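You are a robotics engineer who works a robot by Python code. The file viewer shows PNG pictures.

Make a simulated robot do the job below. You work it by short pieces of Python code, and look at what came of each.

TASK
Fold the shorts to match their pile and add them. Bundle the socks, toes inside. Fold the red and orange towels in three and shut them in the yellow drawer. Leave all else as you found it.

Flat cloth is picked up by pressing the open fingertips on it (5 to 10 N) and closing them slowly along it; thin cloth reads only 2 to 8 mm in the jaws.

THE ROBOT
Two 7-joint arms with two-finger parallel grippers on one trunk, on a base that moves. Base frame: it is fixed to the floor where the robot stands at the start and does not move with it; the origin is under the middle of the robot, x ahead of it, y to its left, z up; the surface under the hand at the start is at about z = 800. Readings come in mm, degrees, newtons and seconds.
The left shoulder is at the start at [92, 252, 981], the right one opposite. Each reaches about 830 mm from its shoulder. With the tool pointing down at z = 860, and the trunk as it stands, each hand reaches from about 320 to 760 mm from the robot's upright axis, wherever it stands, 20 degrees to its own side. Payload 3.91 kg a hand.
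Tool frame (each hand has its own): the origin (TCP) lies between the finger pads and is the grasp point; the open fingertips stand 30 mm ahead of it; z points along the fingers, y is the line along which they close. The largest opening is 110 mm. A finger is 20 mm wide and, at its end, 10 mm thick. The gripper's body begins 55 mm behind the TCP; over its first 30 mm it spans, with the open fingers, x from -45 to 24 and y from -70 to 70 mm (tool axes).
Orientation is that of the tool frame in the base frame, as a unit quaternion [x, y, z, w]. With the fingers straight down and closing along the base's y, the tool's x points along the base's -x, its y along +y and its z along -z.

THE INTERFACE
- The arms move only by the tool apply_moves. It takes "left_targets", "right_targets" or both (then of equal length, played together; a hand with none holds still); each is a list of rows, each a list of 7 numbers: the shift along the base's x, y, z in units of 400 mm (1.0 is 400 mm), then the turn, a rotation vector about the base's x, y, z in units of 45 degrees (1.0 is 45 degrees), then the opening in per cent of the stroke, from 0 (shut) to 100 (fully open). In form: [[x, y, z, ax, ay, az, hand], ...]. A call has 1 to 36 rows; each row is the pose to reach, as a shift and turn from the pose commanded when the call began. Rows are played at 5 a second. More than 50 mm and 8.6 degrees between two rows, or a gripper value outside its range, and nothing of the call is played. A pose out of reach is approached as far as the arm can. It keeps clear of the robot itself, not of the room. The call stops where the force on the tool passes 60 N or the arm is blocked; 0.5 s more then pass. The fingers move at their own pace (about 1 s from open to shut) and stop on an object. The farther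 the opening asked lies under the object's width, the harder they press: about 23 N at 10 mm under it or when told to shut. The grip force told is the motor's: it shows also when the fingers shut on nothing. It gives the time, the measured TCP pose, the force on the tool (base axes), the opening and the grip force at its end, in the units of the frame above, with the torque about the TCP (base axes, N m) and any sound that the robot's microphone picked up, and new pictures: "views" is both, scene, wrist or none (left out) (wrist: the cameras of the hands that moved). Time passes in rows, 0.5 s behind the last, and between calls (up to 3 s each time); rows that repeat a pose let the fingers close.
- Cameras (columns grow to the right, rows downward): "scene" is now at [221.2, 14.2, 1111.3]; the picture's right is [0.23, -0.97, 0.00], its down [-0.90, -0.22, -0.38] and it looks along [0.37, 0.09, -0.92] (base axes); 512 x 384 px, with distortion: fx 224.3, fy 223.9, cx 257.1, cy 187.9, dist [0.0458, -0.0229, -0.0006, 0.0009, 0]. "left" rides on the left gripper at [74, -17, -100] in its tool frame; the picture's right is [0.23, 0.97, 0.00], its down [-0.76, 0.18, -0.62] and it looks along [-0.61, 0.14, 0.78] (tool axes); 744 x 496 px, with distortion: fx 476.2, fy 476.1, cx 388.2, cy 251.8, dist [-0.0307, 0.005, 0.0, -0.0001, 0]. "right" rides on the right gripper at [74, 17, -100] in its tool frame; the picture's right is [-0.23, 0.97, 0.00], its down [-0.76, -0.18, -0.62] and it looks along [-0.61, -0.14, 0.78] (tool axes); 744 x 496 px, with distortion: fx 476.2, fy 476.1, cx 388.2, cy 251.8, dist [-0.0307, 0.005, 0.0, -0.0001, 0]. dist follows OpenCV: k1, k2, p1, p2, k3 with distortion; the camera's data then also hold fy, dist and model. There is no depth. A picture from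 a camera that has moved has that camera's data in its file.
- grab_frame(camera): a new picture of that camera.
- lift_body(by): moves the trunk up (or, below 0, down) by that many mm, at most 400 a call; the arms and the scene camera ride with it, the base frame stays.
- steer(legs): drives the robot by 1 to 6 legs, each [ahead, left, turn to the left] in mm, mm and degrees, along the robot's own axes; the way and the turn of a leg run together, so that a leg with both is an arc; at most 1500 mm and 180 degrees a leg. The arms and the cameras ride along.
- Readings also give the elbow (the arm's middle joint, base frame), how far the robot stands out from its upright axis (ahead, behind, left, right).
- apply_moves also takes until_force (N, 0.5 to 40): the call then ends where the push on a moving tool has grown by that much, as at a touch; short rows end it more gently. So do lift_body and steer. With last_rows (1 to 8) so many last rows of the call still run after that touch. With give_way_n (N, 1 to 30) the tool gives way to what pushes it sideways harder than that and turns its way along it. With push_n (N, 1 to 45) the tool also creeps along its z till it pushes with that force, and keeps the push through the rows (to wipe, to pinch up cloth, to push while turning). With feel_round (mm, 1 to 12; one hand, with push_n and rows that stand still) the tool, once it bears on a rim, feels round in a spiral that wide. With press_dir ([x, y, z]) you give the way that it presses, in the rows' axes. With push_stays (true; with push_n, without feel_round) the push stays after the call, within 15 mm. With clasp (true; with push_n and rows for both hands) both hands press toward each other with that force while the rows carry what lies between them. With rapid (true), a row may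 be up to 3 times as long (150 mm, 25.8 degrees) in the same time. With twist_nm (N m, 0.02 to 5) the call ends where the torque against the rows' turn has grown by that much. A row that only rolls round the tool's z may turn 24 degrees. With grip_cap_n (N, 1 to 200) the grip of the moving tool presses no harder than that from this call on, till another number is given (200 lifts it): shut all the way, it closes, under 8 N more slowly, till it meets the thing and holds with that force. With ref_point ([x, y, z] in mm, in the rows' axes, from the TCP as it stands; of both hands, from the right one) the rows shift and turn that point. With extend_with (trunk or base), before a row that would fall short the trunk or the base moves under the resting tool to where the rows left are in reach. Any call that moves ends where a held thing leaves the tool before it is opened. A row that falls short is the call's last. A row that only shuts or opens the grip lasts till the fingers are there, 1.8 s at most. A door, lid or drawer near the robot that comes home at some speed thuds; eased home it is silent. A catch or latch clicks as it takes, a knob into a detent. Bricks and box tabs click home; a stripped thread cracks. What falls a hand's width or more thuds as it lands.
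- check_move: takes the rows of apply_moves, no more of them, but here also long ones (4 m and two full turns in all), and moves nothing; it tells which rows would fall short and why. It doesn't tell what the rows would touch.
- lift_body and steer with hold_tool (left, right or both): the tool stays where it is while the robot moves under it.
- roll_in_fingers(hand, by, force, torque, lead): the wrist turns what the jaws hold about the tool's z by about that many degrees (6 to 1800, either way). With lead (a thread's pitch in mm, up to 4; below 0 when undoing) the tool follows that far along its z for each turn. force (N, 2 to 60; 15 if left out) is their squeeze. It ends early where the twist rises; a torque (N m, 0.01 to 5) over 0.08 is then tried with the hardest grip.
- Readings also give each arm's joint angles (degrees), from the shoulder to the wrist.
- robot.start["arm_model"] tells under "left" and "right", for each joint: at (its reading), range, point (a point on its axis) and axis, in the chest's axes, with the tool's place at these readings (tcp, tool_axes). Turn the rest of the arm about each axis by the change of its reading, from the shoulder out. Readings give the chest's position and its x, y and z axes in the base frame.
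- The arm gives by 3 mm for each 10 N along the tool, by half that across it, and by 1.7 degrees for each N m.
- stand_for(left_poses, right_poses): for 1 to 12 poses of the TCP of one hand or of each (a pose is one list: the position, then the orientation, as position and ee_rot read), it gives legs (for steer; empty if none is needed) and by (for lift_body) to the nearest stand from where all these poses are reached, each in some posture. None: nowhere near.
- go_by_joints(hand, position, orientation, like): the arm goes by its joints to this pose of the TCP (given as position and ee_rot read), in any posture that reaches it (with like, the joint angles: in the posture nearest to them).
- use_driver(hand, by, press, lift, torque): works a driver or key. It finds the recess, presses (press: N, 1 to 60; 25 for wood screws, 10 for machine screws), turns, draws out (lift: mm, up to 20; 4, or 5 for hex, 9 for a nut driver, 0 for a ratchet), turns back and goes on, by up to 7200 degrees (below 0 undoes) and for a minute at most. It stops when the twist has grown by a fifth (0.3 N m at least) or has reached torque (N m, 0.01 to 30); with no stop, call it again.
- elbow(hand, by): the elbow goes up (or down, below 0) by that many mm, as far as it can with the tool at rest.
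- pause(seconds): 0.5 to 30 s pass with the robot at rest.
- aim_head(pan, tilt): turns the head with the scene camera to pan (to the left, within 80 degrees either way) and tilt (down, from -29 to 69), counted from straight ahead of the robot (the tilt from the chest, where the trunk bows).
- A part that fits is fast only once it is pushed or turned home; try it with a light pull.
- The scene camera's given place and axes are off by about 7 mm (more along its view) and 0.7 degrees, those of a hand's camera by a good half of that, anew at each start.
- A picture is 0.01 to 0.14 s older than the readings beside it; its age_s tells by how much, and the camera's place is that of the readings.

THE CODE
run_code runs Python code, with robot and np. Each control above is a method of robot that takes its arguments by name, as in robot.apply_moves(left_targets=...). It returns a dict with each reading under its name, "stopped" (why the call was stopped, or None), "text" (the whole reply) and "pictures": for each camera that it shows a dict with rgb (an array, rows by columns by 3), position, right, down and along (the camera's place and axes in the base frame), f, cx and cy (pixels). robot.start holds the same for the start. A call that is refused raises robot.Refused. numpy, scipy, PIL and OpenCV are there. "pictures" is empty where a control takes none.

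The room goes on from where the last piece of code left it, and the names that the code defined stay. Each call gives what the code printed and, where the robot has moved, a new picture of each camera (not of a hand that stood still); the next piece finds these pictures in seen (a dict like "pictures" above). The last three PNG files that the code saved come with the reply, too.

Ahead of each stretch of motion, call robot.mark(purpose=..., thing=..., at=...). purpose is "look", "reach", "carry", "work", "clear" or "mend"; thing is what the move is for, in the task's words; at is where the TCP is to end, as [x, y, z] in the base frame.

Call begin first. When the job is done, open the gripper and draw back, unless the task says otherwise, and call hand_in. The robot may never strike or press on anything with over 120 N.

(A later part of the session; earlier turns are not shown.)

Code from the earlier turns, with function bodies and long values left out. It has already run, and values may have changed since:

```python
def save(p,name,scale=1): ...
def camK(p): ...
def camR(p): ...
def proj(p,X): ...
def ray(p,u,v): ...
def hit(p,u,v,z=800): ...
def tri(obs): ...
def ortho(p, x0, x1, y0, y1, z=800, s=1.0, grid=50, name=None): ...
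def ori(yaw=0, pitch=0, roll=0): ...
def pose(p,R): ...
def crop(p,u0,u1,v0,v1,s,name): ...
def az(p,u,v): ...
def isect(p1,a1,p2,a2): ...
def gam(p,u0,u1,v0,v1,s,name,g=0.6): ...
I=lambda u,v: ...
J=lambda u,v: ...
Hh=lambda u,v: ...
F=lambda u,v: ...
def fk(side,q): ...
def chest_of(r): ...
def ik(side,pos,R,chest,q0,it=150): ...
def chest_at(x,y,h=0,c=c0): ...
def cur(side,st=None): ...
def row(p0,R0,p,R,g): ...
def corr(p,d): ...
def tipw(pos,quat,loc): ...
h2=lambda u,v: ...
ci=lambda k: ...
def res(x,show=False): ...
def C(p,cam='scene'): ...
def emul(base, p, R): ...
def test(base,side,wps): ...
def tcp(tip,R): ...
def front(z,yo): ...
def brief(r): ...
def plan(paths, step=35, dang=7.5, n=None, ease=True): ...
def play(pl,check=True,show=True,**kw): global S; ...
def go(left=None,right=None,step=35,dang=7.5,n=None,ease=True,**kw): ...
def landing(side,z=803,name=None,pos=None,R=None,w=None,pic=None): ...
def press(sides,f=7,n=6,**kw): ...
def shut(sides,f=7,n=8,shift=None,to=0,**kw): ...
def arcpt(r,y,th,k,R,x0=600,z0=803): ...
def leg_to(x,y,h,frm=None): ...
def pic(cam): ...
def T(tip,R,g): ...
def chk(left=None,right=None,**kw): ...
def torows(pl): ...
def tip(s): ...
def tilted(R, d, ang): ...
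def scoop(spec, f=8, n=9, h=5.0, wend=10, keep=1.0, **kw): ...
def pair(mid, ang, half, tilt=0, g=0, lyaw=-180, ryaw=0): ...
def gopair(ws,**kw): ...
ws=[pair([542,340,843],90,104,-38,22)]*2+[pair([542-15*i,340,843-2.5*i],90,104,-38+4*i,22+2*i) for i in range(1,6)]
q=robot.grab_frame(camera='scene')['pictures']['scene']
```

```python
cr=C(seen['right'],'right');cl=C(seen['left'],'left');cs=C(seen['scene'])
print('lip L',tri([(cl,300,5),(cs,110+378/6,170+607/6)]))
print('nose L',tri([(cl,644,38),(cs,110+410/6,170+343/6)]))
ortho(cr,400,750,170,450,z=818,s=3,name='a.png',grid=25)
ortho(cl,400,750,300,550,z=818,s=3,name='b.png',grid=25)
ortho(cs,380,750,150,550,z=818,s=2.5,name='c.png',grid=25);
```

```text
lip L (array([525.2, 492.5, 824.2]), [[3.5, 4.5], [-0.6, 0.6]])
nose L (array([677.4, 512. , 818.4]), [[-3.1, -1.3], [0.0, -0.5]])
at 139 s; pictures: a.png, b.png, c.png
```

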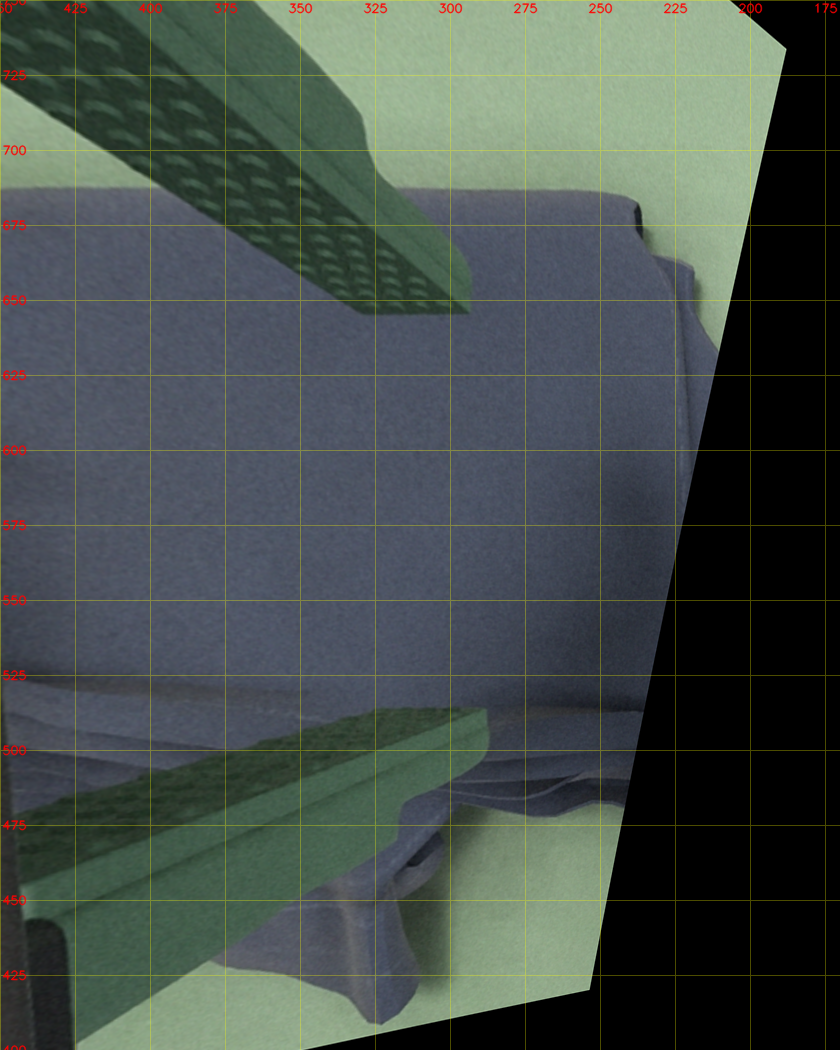

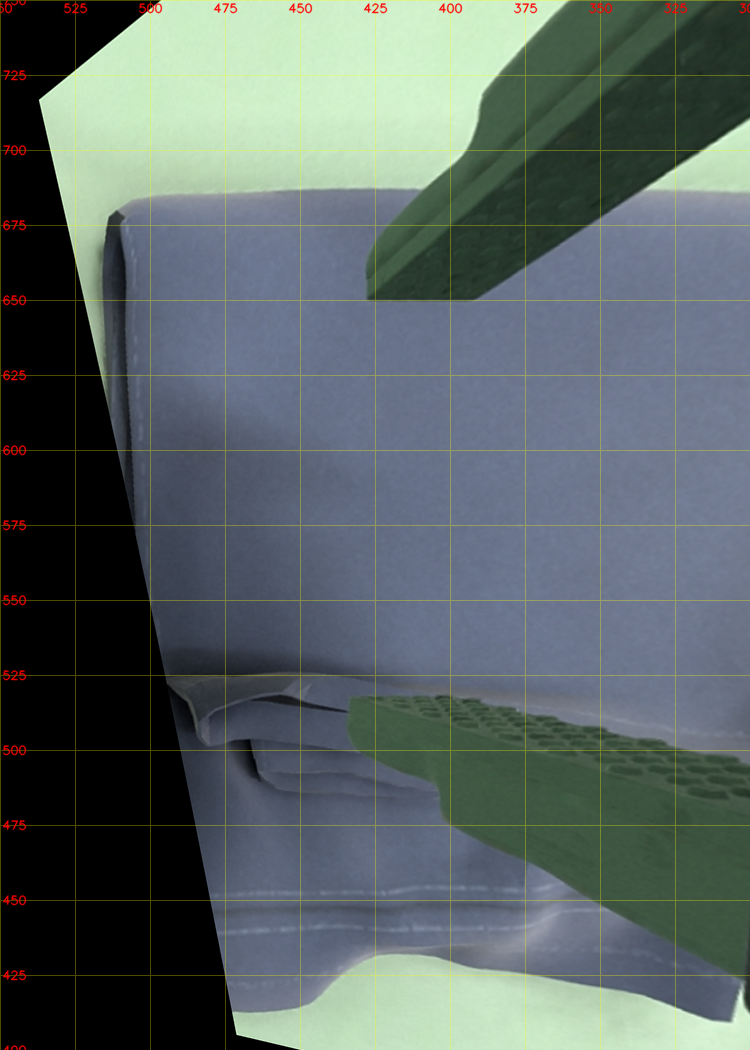

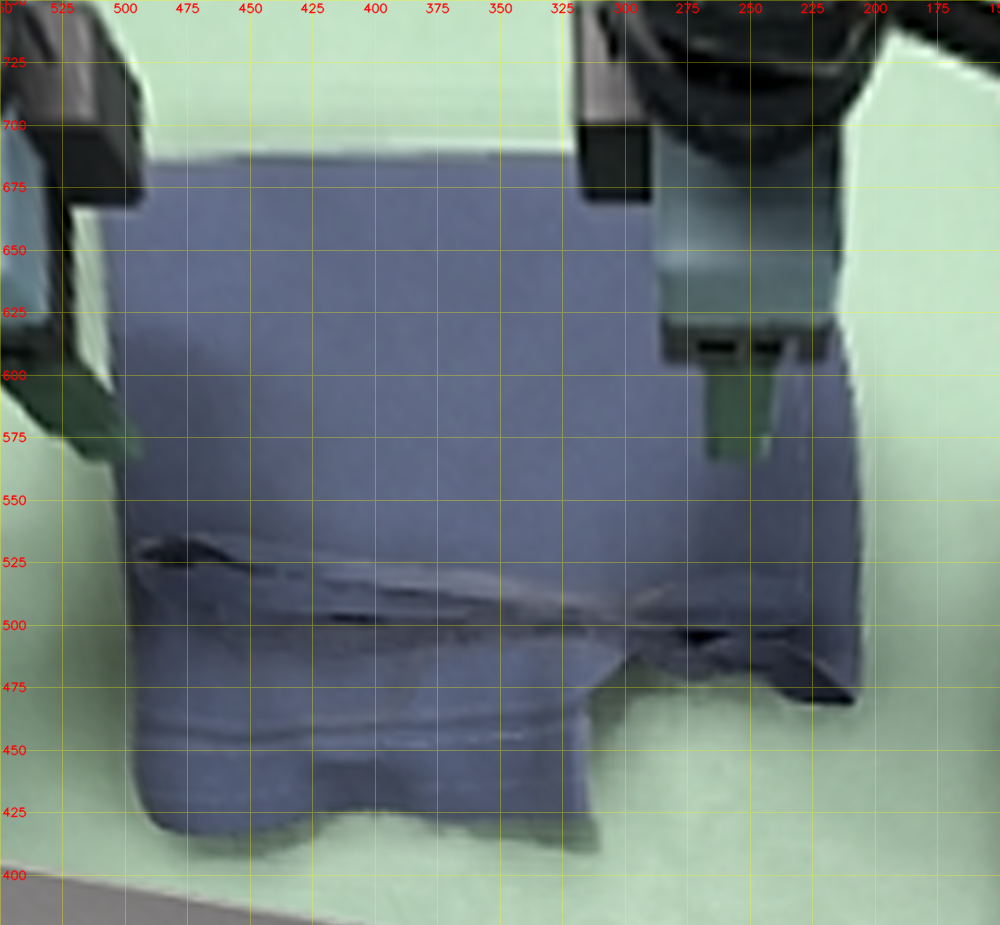

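```python
robot.mark(purpose="work",thing="shorts, smooth the hem",at=[555,465,843])
S=robot.lift_body(by=-122,hold_tool='both');brief(S)
Rl=ori(-90);Rr=ori(90)
go(left=[T([600,466,850],Rl,70),T([598,464,824],Rl,70),T([548,462,821],Rl,70)],right=[T([600,264,850],Rr,70),T([598,268,824],Rr,70),T([543,268,820],Rr,70)],step=25,show=False)
press(['left','right'],f=6,n=4)
robot.mark(purpose="reach",thing="shorts, fold",at=[662,482,880])
go(left=[T([560,465,850],Rl,70),T([660,483,852],ori(-90,-6),70)],right=[T([555,268,850],Rr,70),T([660,268,852],ori(90,-6),70)],step=35)
q=robot.grab_frame(camera='scene')['pictures']['scene']
gam(q,90,350,170,360,5,'a.png',0.5)
```

```text
L p[557.9, 470.6, 945.0] F[0.2, 0.0, 0.2] T[0.0, 0.03, 0.0] w70.1 g0.1 el[437.0, 762.1, 1141.0] q[136, 66, -101, 133, 92, -86, -14]
R p[557.8, 253.3, 945.9] F[0.0, 0.3, -0.3] T[-0.04, 0.0, 0.0] w69.5 g0.1 el[471.2, -47.1, 1130.9] q[124, 4, -89, 97, 90, -90, -8]
t=141.3 base[119.3, 267.4, -10.5] chest[169.8, 257.0, 1112.4]
L p[547.7, 461.7, 843.6] F[0.6, 0.0, 1.2] T[-0.01, -0.02, 0.02] w69.9 g0.1 el[457.0, 748.0, 1102.9] q[123, 63, -108, 130, 82, -78, -12]
R p[543.0, 268.0, 840.0] F[-0.1, 0.1, 1.1] T[0.02, -0.05, 0.01] w69.5 g0.0 el[473.0, -31.0, 1066.0] q[114, 1, -96, 93, 84, -84, -8]
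left joints allow a turn about the tool's z of: [160.0, -180.0]
right joints allow a turn about the tool's z of: [180.0, -160.0]
t=144.7 base[119.3, 267.4, -10.5] chest[170.0, 257.0, 1111.4]
L p[663.3, 483.0, 881.4] F[-0.2, 0.0, 0.4] T[0.0, -0.03, 0.0] w70.1 g0.1 el[488.0, 715.9, 1116.9] q[126, 55, -104, 101, 97, -85, -35]
R p[663.3, 267.9, 881.4] F[-0.2, 0.1, -0.6] T[-0.01, -0.01, 0.01] w69.5 g0.2 el[475.0, 42.0, 1080.0] q[116, -11, -90, 52, 92, -92, -37]
left joints allow a turn about the tool's z of: [130.0, -210.0]
right joints allow a turn about the tool's z of: [210.0, -130.0]
t=146.3 base[119.3, 267.4, -10.5] chest[170.3, 256.9, 1109.7]
at 146 s; pictures: scene, right, left, a.png
```

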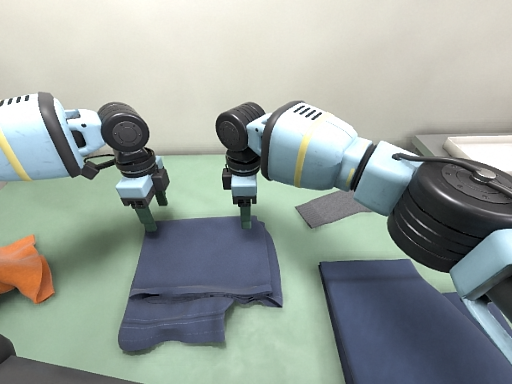

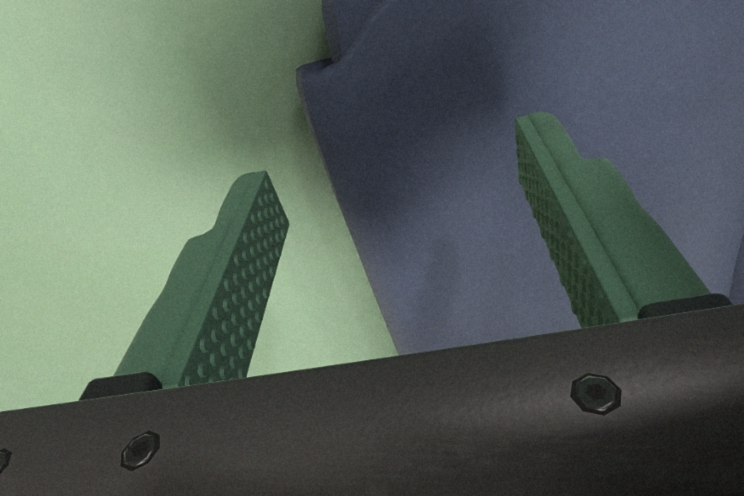

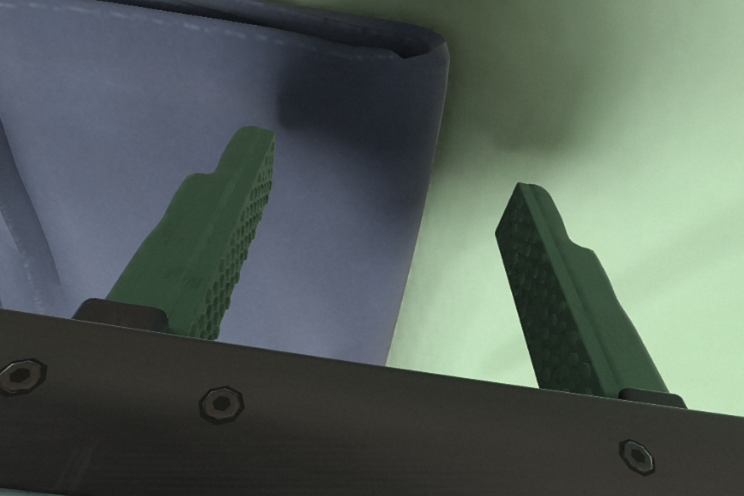

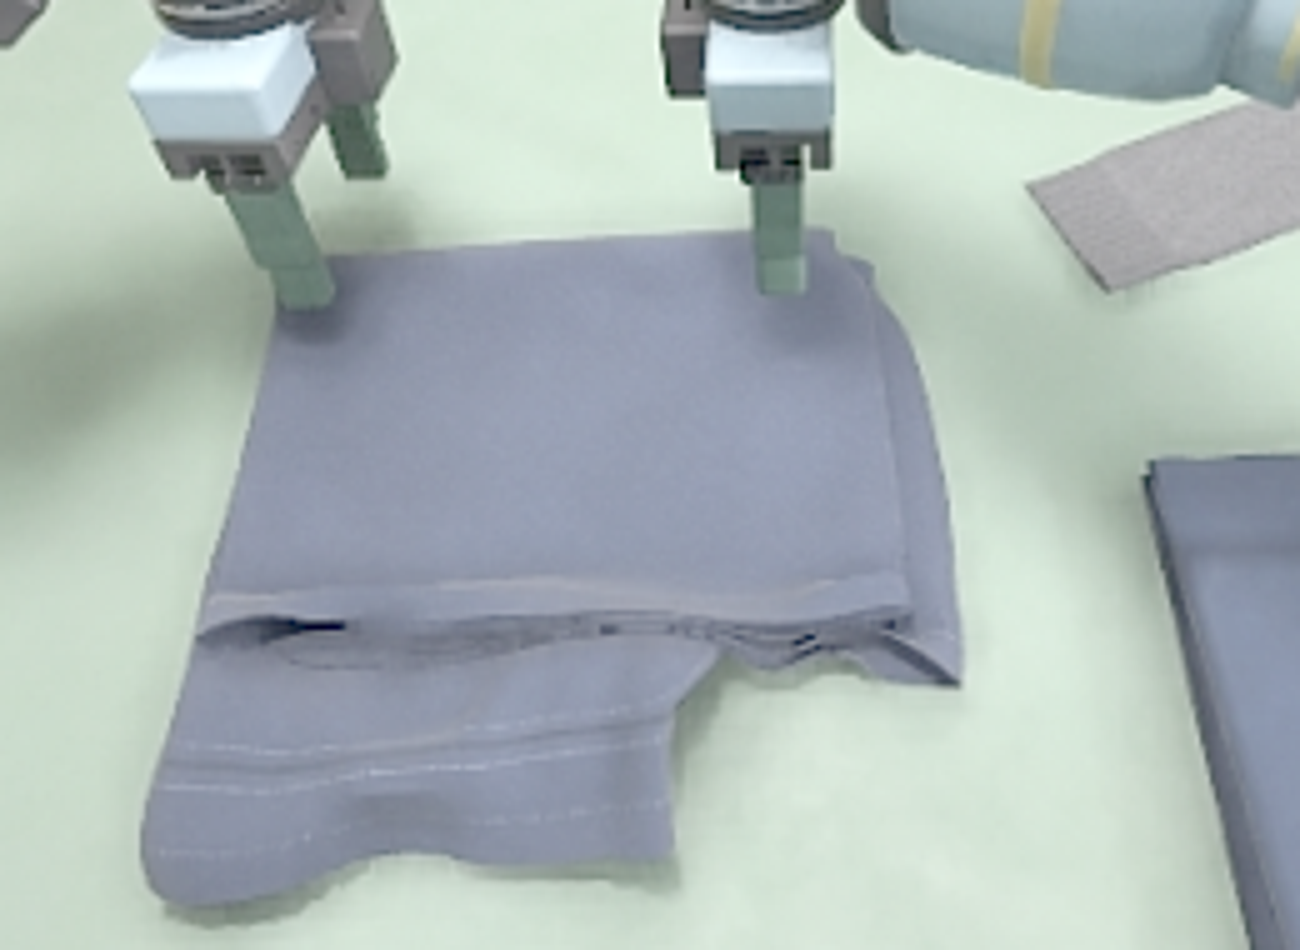

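```python
cr=C(seen['right'],'right');cl=C(seen['left'],'left')
print(hit(cr,330,200,812),hit(cr,297,70,812),hit(cr,322,30,810),hit(cl,435,170,812),hit(cl,447,45,812))
robot.mark(purpose="reach",thing="shorts, fold",at=[643,482,836])
go(left=[T([665,482,818],ori(-90,-6),62)],right=[T([661,270,818],ori(90,-6),68)],n=3,show=False)
press(['left','right'],f=7,n=6)
scoop({'left':[-1,0],'right':[-1,0]},f=7,h=6.5,wend=16)
```

```text
[687.3 294.4 812. ] [683.3 243.2 812. ] [671.7 233.7 810. ] [674.3 472.  812. ] [665.8 517.1 812. ]
L p[666.5, 481.9, 835.1] F[0.6, -0.3, 4.1] T[0.03, 0.03, 0.01] w61.1 g0.0 el[492.9, 709.9, 1097.9] q[121, 54, -105, 99, 93, -80, -35]
R p[662.3, 270.1, 834.3] F[1.0, 0.3, 5.0] T[-0.01, 0.11, 0.01] w69.3 g0.0 el[470.9, 46.9, 1058.0] q[112, -12, -93, 50, 90, -88, -38]
left joints allow a turn about the tool's z of: [130.0, -200.0]
right joints allow a turn about the tool's z of: [210.0, -130.0]
t=149.0 base[119.3, 267.4, -10.5] chest[169.7, 256.9, 1111.7]
L p[649.4, 481.0, 837.0] F[1.0, -1.2, 7.7] T[-0.1, 0.12, 0.02] w10.7 g22.5 el[498.0, 704.0, 1093.9] q[119, 52, -104, 95, 101, -85, -38]
R p[641.3, 271.2, 837.4] F[1.4, 1.8, 7.9] T[0.0, 0.02, 0.01] w10.9 g23.7 el[467.9, 62.7, 1052.4] q[111, -15, -91, 43, 94, -95, -42]
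left joints allow a turn about the tool's z of: [130.0, -210.0]
right joints allow a turn about the tool's z of: [210.0, -130.0]
t=151.4 base[119.3, 267.3, -10.5] chest[169.3, 256.7, 1111.9]
at 151 s; pictures: scene, right, left
```

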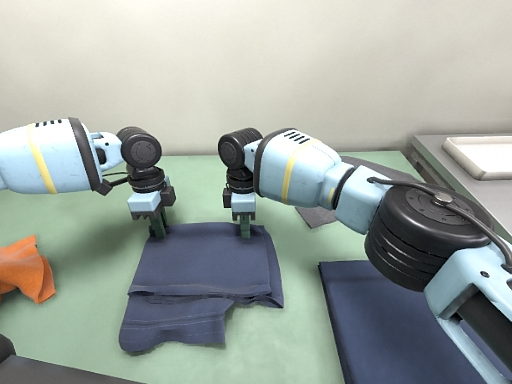

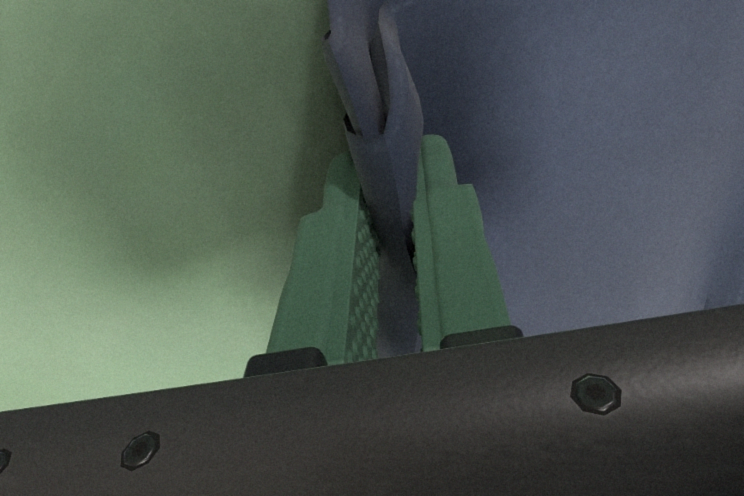

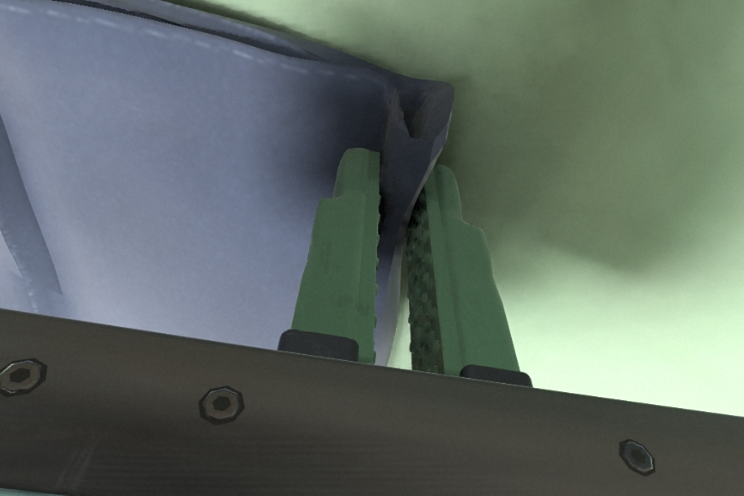

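```python
robot.mark(purpose="carry",thing="folded shorts",at=[600,430,1120])
gopair([pair([640,376,850],90,105,10),pair([615,370,960],90,105,0),pair([600,330,1095],86,105,-12)],step=30)
q=robot.grab_frame(camera='scene')['pictures']['scene']
gam(q,60,380,60,360,4,'a.png',0.5)
def test2(base,ws):
    return robot.check_move(**torows({'left':[(*emul(base,w[0][0],w[0][1]),0) for w in ws],'right':[(*emul(base,w[1][0],w[1][1]),0) for w in ws]}))['text'][:260]
for base in ((-40,-25,0),(-80,-25,0),(-120,-25,0)):
    for pe in (30,45):
        print(base,pe,test2(base,[pair([520,-22,1095],90,105,-15),pair([610,-22,1080],90,105,-20),pair([470,-22,980],90,105,-30),pair([335,-22,850],90,105,-pe),pair([270,-22,850],90,105,-pe+15)]))
```

```text
L p[600.3, 435.9, 1121.0] F[-0.6, -3.7, -0.9] T[-0.15, 0.02, -0.01] w8.4 g20.9 el[463.1, 715.9, 1212.0] q[150, 54, -88, 115, 106, -101, -21]
R p[586.4, 225.5, 1120.2] F[0.2, 4.2, -1.7] T[0.03, 0.04, 0.02] w9.4 g19.1 el[445.8, -55.0, 1227.9] q[141, 6, -80, 88, 100, -100, -13]
left joints allow a turn about the tool's z of: [150.0, -190.0]
right joints allow a turn about the tool's z of: [190.0, -160.0]
t=154.4 base[119.3, 267.4, -10.5] chest[170.4, 257.1, 1111.2]
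(-40, -25, 0) 30 left hand would fall short: row 4, 5 (row 4: joint 4 at its end (1 is at the shoulder); short by 9.0 mm and 0.0 degrees; the last pose is in reach with the trunk moved by 50.0 mm; with extend_with the robot looks for a place from which the rows are in reach)
r
(-40, -25, 0) 45 left hand would fall short: row 4, 5 (row 4: joint 4 at its end (1 is at the shoulder); short by 61.0 mm and 5.0 degrees; the last pose is in reach with the trunk moved by 100.0 mm; with extend_with the robot looks for a place from which the rows are in reach)
(-80, -25, 0) 30 every row is in reach
(-80, -25, 0) 45 left hand would fall short: row 5 (row 5: joint 4 at its end (1 is at the shoulder); short by 55.0 mm and 14.0 degrees; the last pose is in reach with the trunk moved by 50.0 mm; with extend_with the robot looks for a place from which the rows are in reach)
ri
(-120, -25, 0) 30 every row is in reach
(-120, -25, 0) 45 every row is in reach
at 155 s; pictures: scene, right, left, a.png
```

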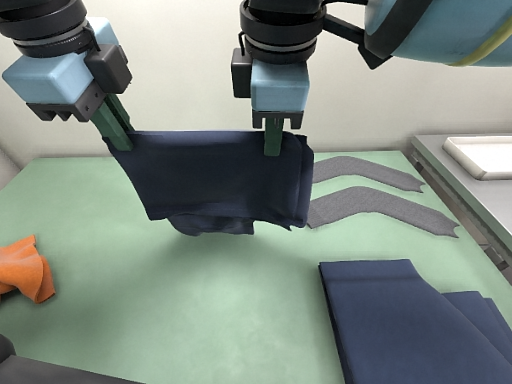

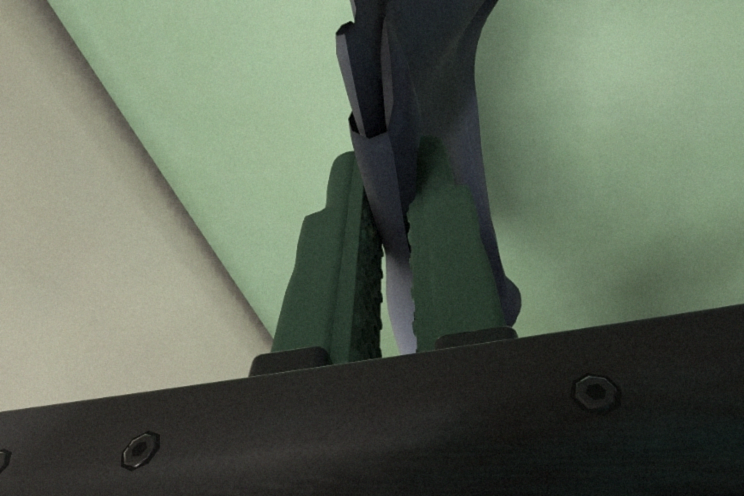

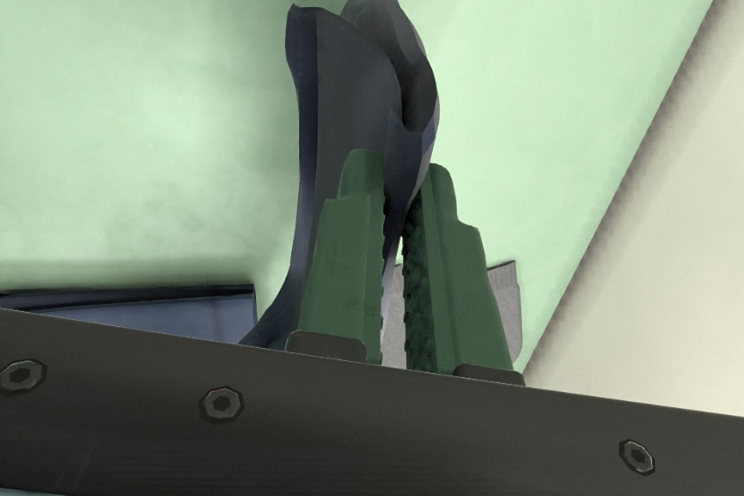

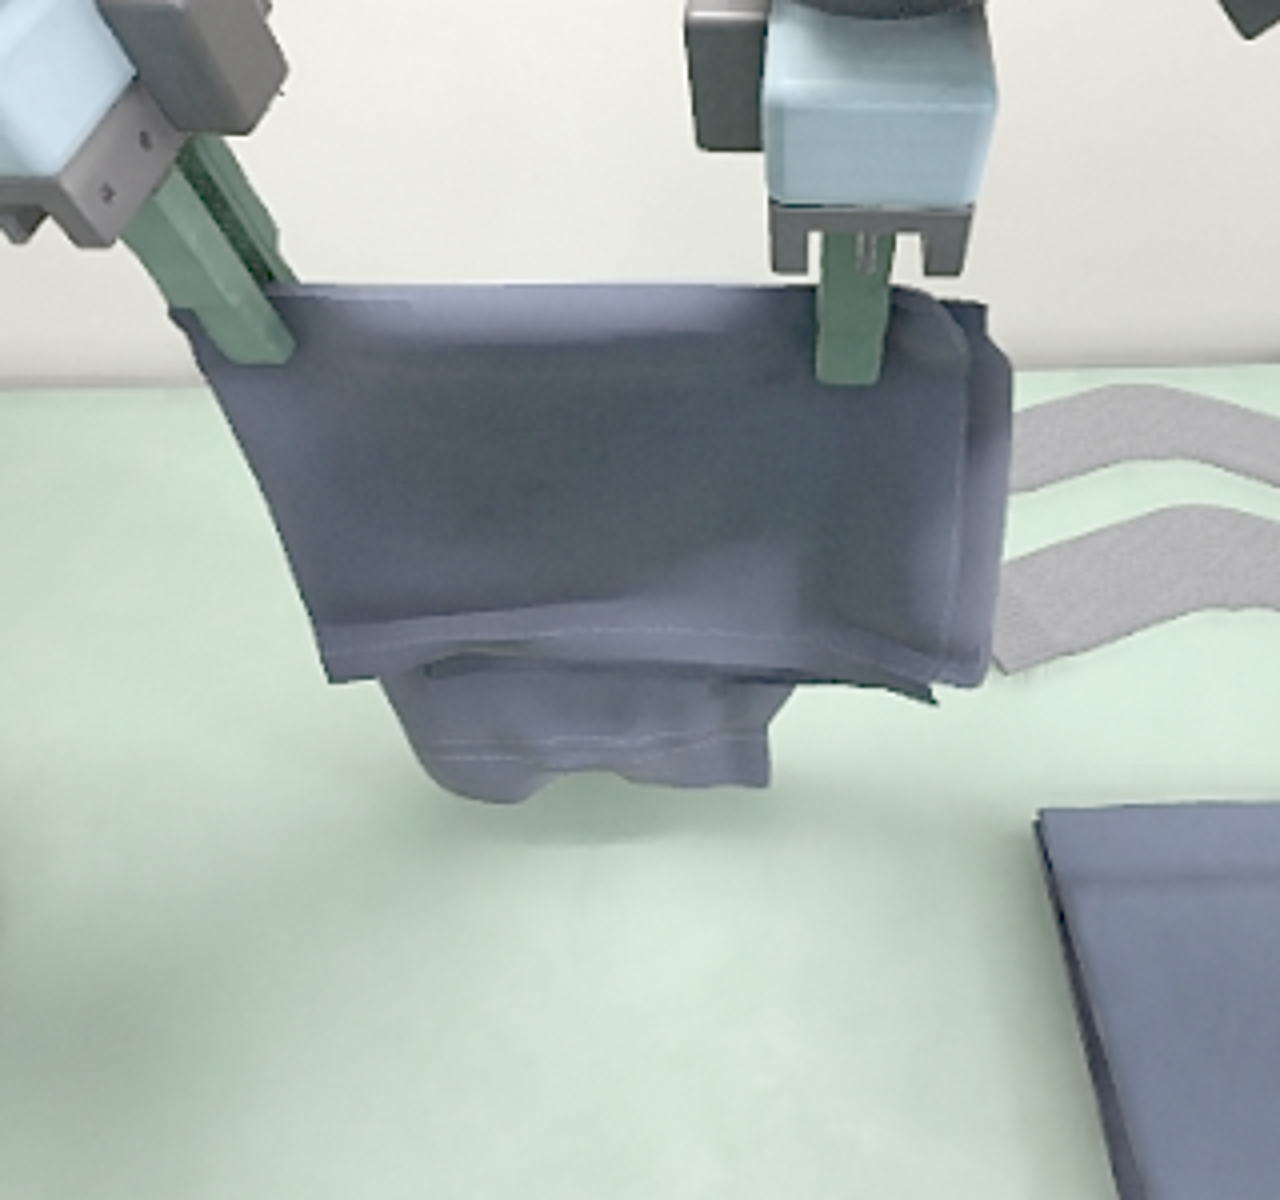

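```python
robot.mark(purpose="carry",thing="folded shorts",at=[590,82,1110])
S=robot.steer(legs=[leg_to(-105,-22,0)]);brief(S)
gopair([pair([500,20,1100],92,103.5,-15),pair([598,-22,1085],90,103.5,-20)],step=30)
r=robot.aim_head(pan=0,tilt=42);q=r['pictures']['scene']
gam(q,130,390,100,340,5,'a.png',0.5)
```

```text
L p[336.4, 232.0, 1121.3] F[-0.2, -4.0, -0.6] T[-0.12, -0.05, -0.05] w8.2 g20.7 el[150.0, 481.9, 1212.1] q[150, 54, -88, 115, 106, -101, -21]
R p[362.1, 22.2, 1120.5] F[-0.8, 4.2, -1.6] T[0.02, 0.01, 0.01] w9.2 g19.0 el[275.0, -277.0, 1229.1] q[141, 6, -80, 87, 99, -100, -13]
t=158.5 base[-104.5, -27.8, 0.5] chest[-53.0, -23.1, 1111.1]
L p[587.7, 81.9, 1112.8] F[-0.8, 0.2, -0.9] T[-0.05, -0.05, -0.02] w8.2 g20.4 el[276.9, 250.8, 1212.0] q[139, 8, -92, 48, 91, -88, -51]
R p[588.3, -125.2, 1112.4] F[-0.4, 0.2, -1.6] T[-0.01, -0.03, 0.03] w9.2 g18.9 el[285.1, -298.9, 1199.1] q[136, 10, -84, 49, 84, -92, -51]
left joints allow a turn about the tool's z of: [120.0, -220.0]
right joints allow a turn about the tool's z of: [220.0, -120.0]
t=161.4 base[-104.6, -27.9, 0.5] chest[-52.8, -23.0, 1111.1]
at 163 s; pictures: scene, right, left, a.png
```

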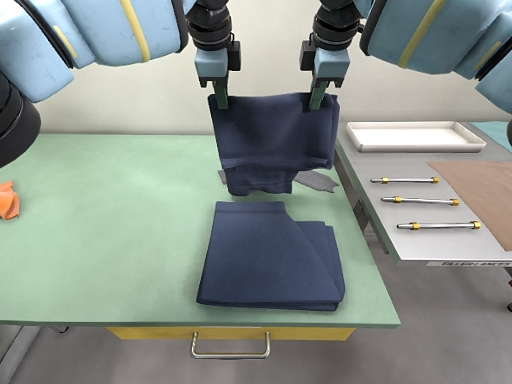

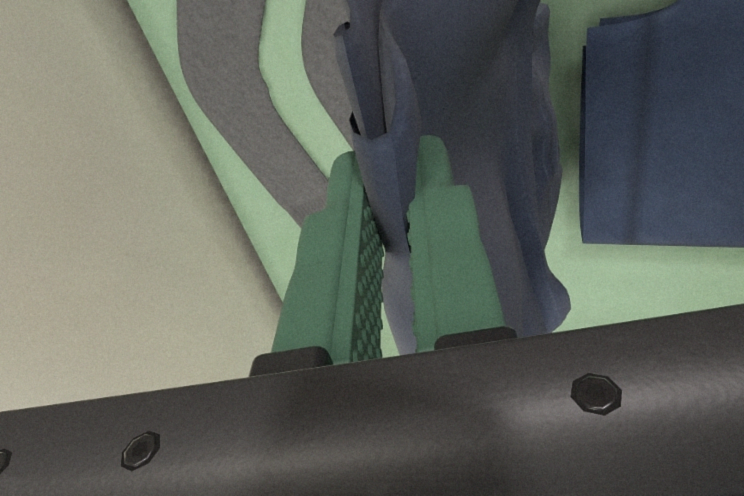

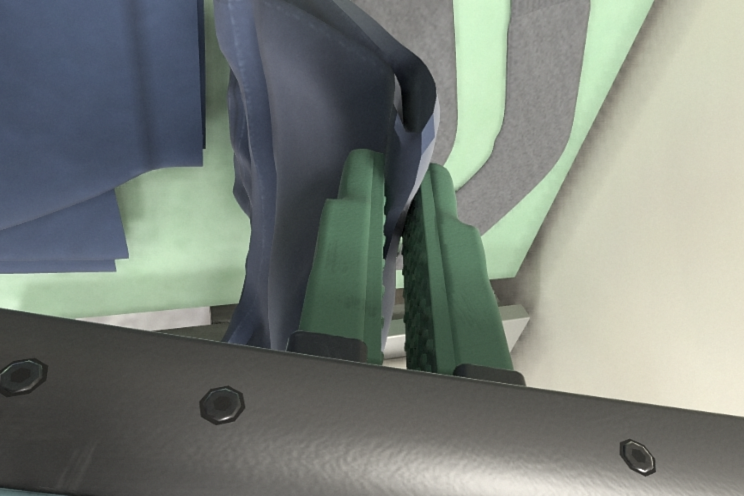

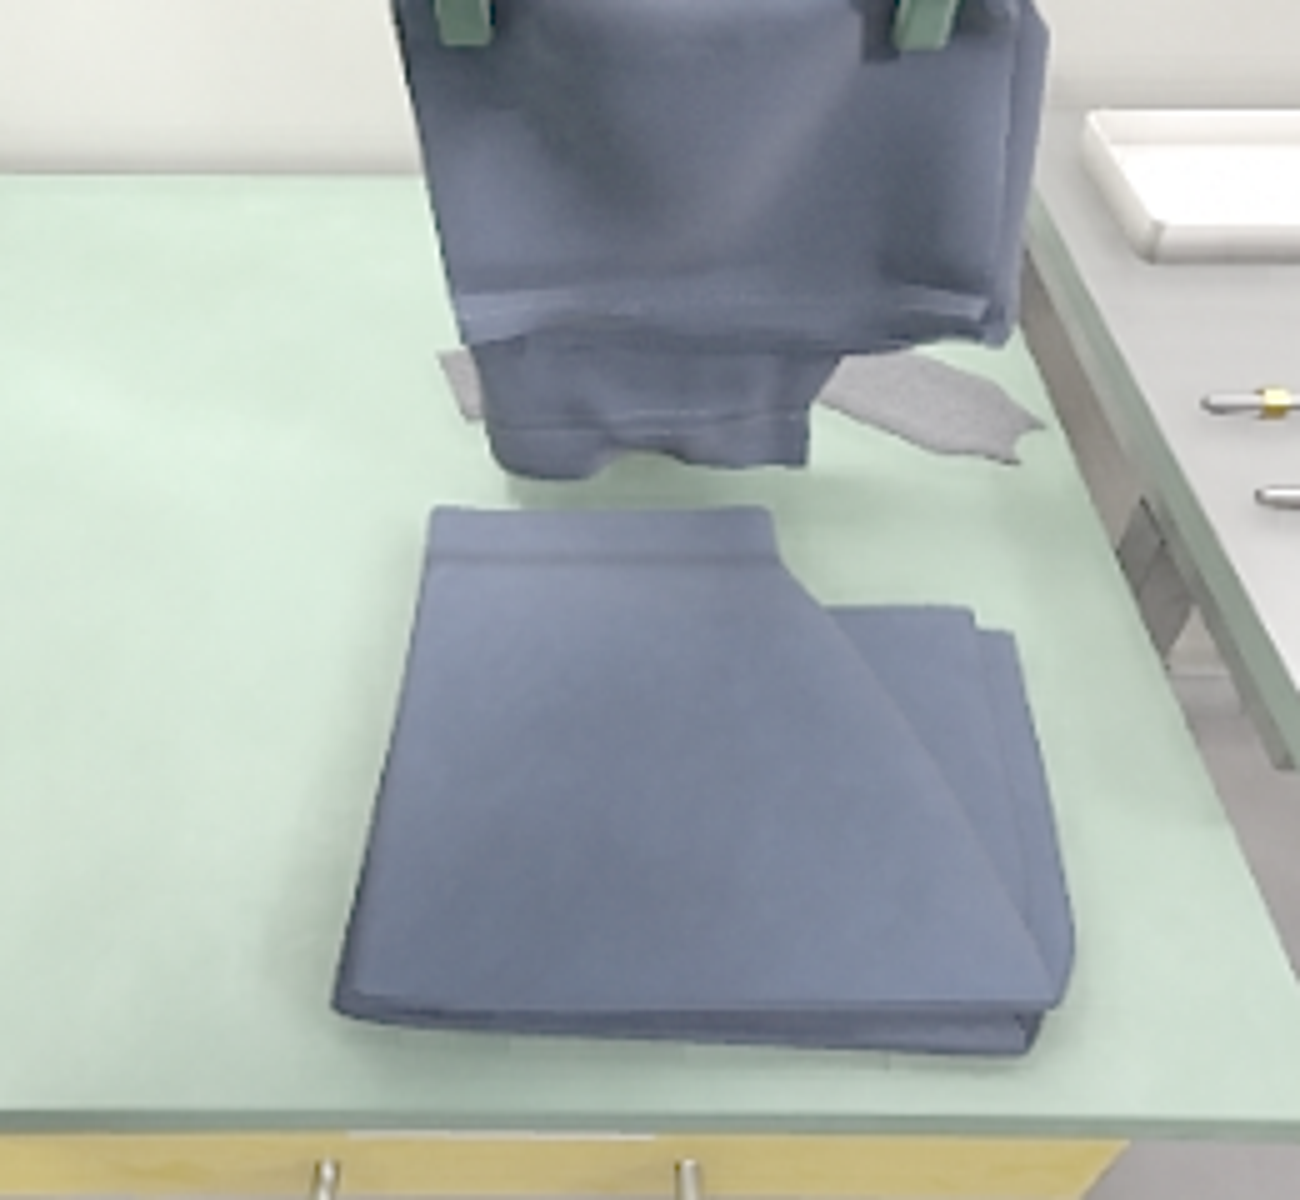

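```python
cs=C(q);cr=C(seen['right'],'right');cl=C(seen['left'],'left')
A5=lambda u,v:(cs,130+u/5-.5,100+v/5-.5)
print('pile FL',tri([A5(432,508),(cr,583,242)]),'FR',tri([A5(771,508),(cl,202,166)]),'NL',hit(*A5(355,992),826),'NR',hit(*A5(1058,1000),826),'hem',hit(*A5(972,607),820))
for nm,(u,v),x in (('waist L',(492,440),580),('waist R',(806,465),580),('hem L',(466,342),570),('hem R',(1003,345),570)):
    w=ray(*A5(u,v));o=cs['position'];print(nm,o+w*(x-o[0])/w[0])
for nm,(u,v) in (('top L',(207.5,97)),('top R',(339,103))):
    w=ray(cs,u,v);o=cs['position'];print(nm,o+w*(592-o[0])/w[0])
```

```text
pile FL (array([547.7, 114.3, 826.6]), [[0.9, 0.9], [-1.8, 3.6]]) FR (array([553.5, -71.7, 825.2]), [[-1.1, 0.8], [2.1, 4.5]]) NL [287.5 106.  826. ] NR [ 290.8 -167.1  826. ] hem [ 491.2 -176.5  820. ]
waist L [580.   84.5 853.4]
waist R [580.  -95.9 837.6]
hem L [570.   90.3 930.7]
hem R [ 570.  -185.2  933.2]
top L [ 592.   108.1 1102.3]
top R [ 592.  -173.3 1091.7]
at 163 s; pictures: none, as the robot has not moved
```

```python
def skew(ws,dx,dz):
    (pl,Rl,g),(pr,Rr,g2)=ws; d=np.array([dx,0,dz]); return (pl-d,Rl,g),(pr+d,Rr,g2)
robot.mark(purpose="carry",thing="folded shorts onto their pile",at=[303,85,877])
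gopair([skew(pair([606,-18,1052],90,103.5,-22),1,-7),skew(pair([560,-18,1003],90,103.5,-26),4,-6),skew(pair([480,-18,945],90,103.5,-32),6,-4),
        skew(pair([395,-18,890],90,103.5,-38),7,-2),skew(pair([330,-18,855],90,103.5,-42),7,0)],step=22)
r=robot.aim_head(pan=0,tilt=52);q=r['pictures']['scene']
gam(q,150,390,120,320,5,'a.png',0.5)
ortho(C(q),230,680,-260,200,z=838,s=2,name='b.png',grid=25);
```

```text
L p[303.1, 85.1, 878.1] F[-0.2, -1.0, -0.1] T[0.03, -0.09, 0.04] w8.0 g19.9 el[266.9, 363.9, 1111.1] q[123, 28, -113, 141, 37, -93, 28]
R p[316.4, -121.2, 878.2] F[0.3, 0.4, -0.5] T[0.0, -0.01, 0.03] w9.0 g18.0 el[270.0, -413.1, 1078.0] q[117, 30, -106, 139, 36, -97, 22]
left joints allow a turn about the tool's z of: [240.0, -190.0]
right joints allow a turn about the tool's z of: [190.0, -240.0]
t=167.2 base[-104.5, -27.9, 0.5] chest[-53.1, -23.1, 1112.2]
at 168 s; pictures: scene, right, left, a.png, b.png
```

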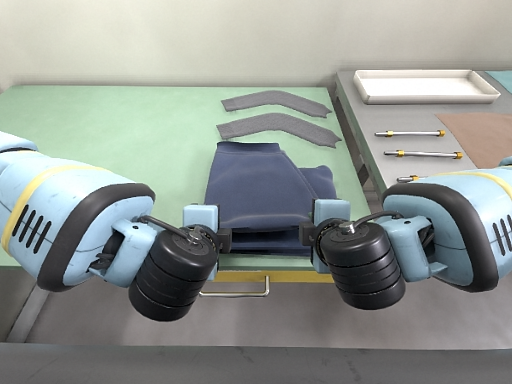

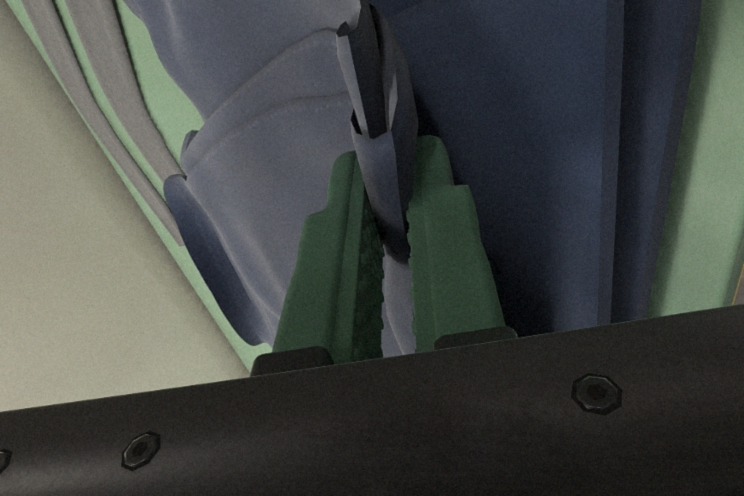

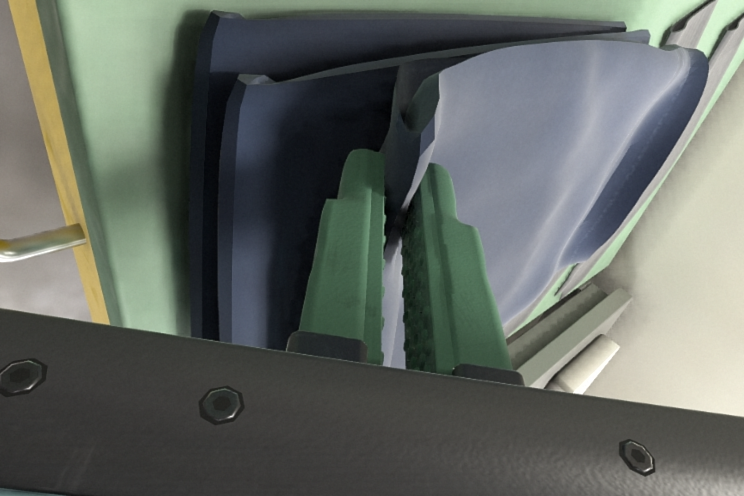

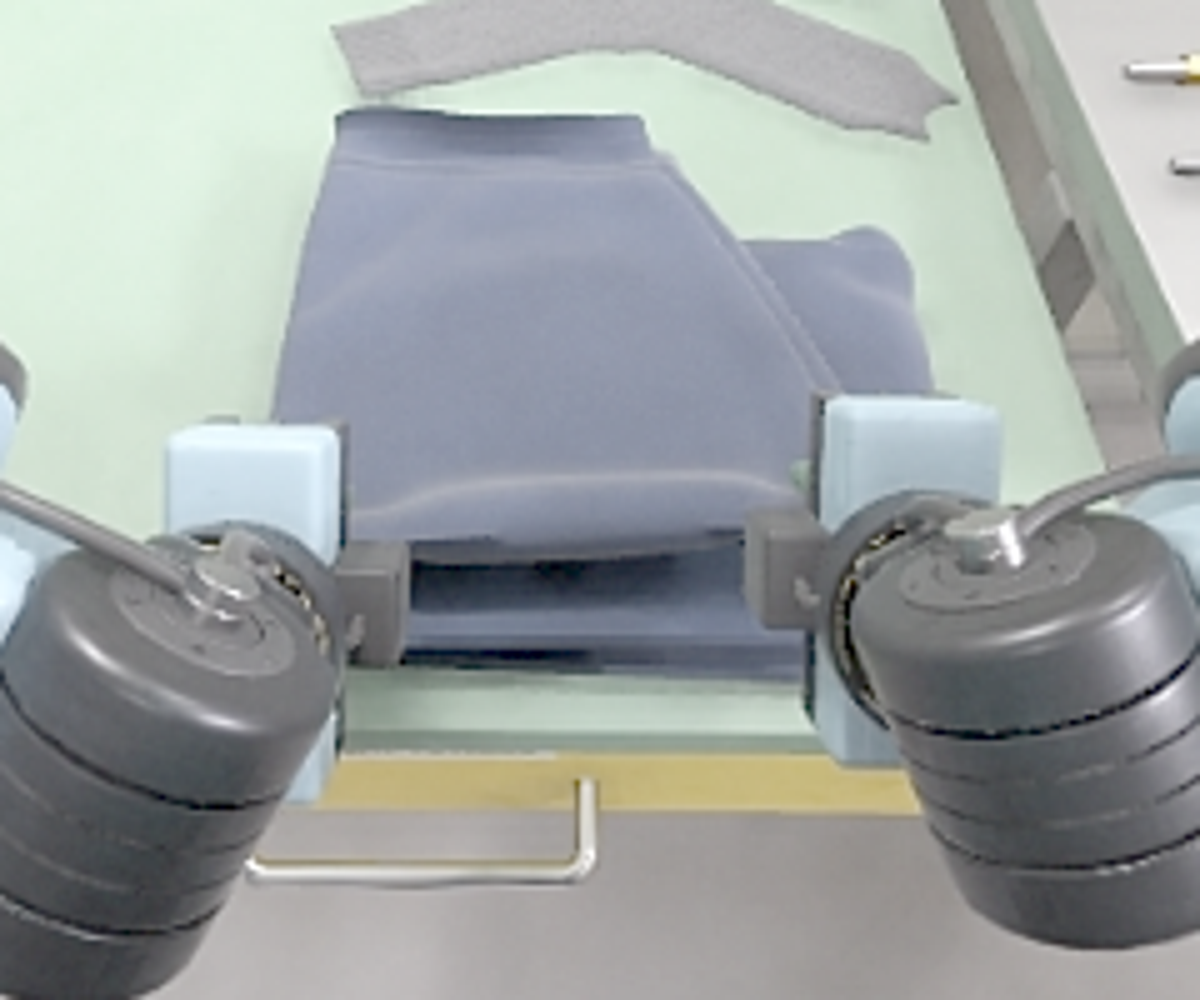

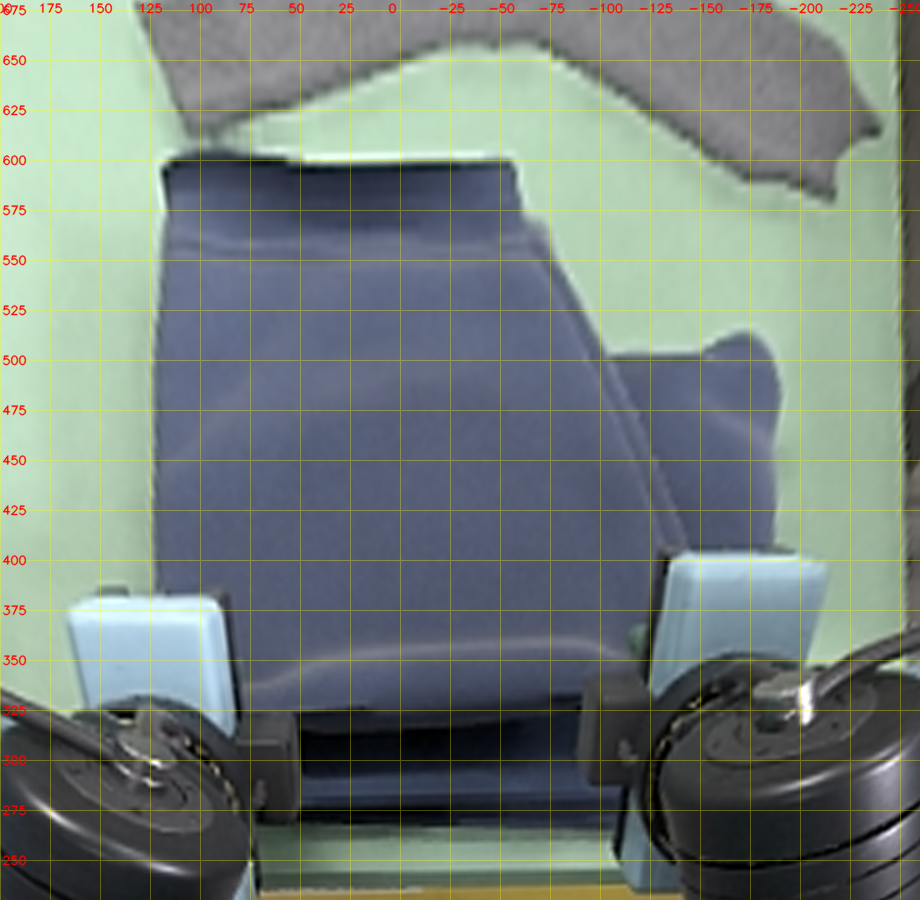

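```python
gopair([skew(pair([319,-22,846],90,103.5,-42),6,0)],n=3,show=False)
robot.mark(purpose="clear",thing="folded shorts",at=[270,100,950])
ws=[skew(pair([319,-22,846],90,103.5,-42,30),6,0)]*2+[skew(pair([319-14*i,-22,846+2*i],90,103.5,-42+4*i,30+2*i),6,0) for i in range(1,5)]
play({'left':[w[0] for w in ws],'right':[w[1] for w in ws]},show=False)
gopair([pair([275,-22,890],90,115,-18,40),pair([345,-22,945],90,150,-10,40)],step=35)
q=robot.grab_frame(camera='scene')['pictures']['scene']
gam(q,150,390,120,320,5,'a.png',0.5)
ortho(C(q),230,680,-260,200,z=842,s=2,name='b.png',grid=25);
```

```text
Traceback (most recent call last):
  File "code65", line 5, in <module>
    play({'left':[w[0] for w in ws],'right':[w[1] for w in ws]},show=False)
    ~~~~^^^^^^^^^^^^^^^^^^^^^^^^^^^^^^^^^^^^^^^^^^^^^^^^^^^^^^^^^^^^^^^^^^^
  File "code24", line 43, in play
    if 'fall short' in t: raise RuntimeError(t)
                          ^^^^^^^^^^^^^^^^^^^^^
RuntimeError: left hand would fall short: row 6 (row 6: joint 4 at its end (1 is at the shoulder); short by 14.0 mm and 4.0 degrees; the last pose is in reach with the trunk moved by 50.0 mm; with extend_with the robot looks for a place from which the rows are in reach)
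at 172 s; pictures: scene, right, left
```

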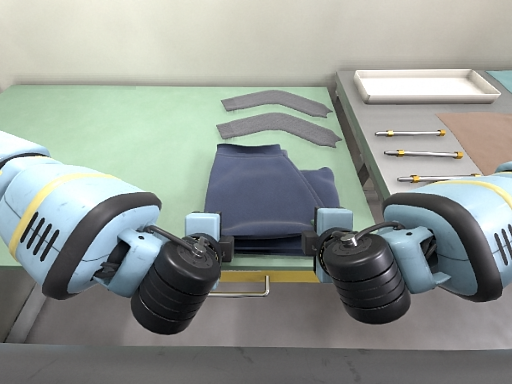

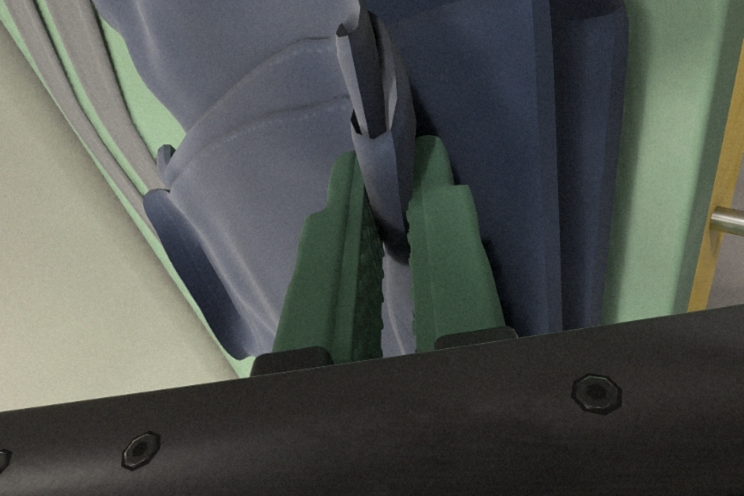

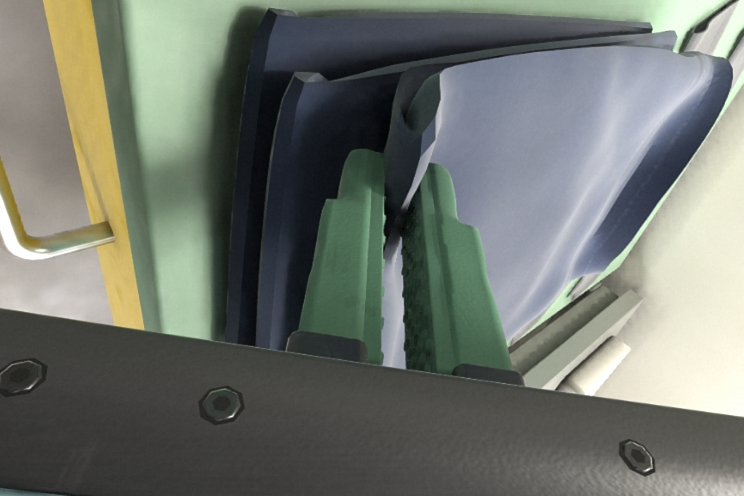

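```python
ws=[skew(pair([319,-22,848],90,103.5,-42,28),6,0)]*2+[skew(pair([319-13*i,-22,848+2*i],90,103.5,-42+6*i,28+2*i),6,0) for i in range(1,5)]
play({'left':[w[0] for w in ws],'right':[w[1] for w in ws]},show=False)
gopair([pair([278,-22,890],90,112,-10,40),pair([380,-22,935],90,125,-10,40)],step=35)
q=robot.grab_frame(camera='scene')['pictures']['scene']
gam(q,150,390,120,320,5,'a.png',0.5)
ortho(C(q),230,680,-260,200,z=842,s=2,name='b.png',grid=25);
```

```text
L p[375.4, 103.1, 964.8] F[-0.6, -0.5, 0.3] T[0.08, -0.06, 0.01] w40.3 g0.1 el[246.1, 395.1, 1160.1] q[132, 34, -95, 113, 90, -86, -12]
R p[375.3, -147.6, 964.3] F[-0.1, -0.1, 0.1] T[0.0, -0.03, -0.01] w40.1 g0.1 el[254.0, -443.1, 1129.9] q[125, 36, -87, 114, 87, -91, -12]
left joints allow a turn about the tool's z of: [160.0, -180.0]
right joints allow a turn about the tool's z of: [180.0, -160.0]
t=175.7 base[-104.6, -27.9, 0.5] chest[-53.3, -23.1, 1111.1]
at 176 s; pictures: scene, right, left, a.png, b.png
```

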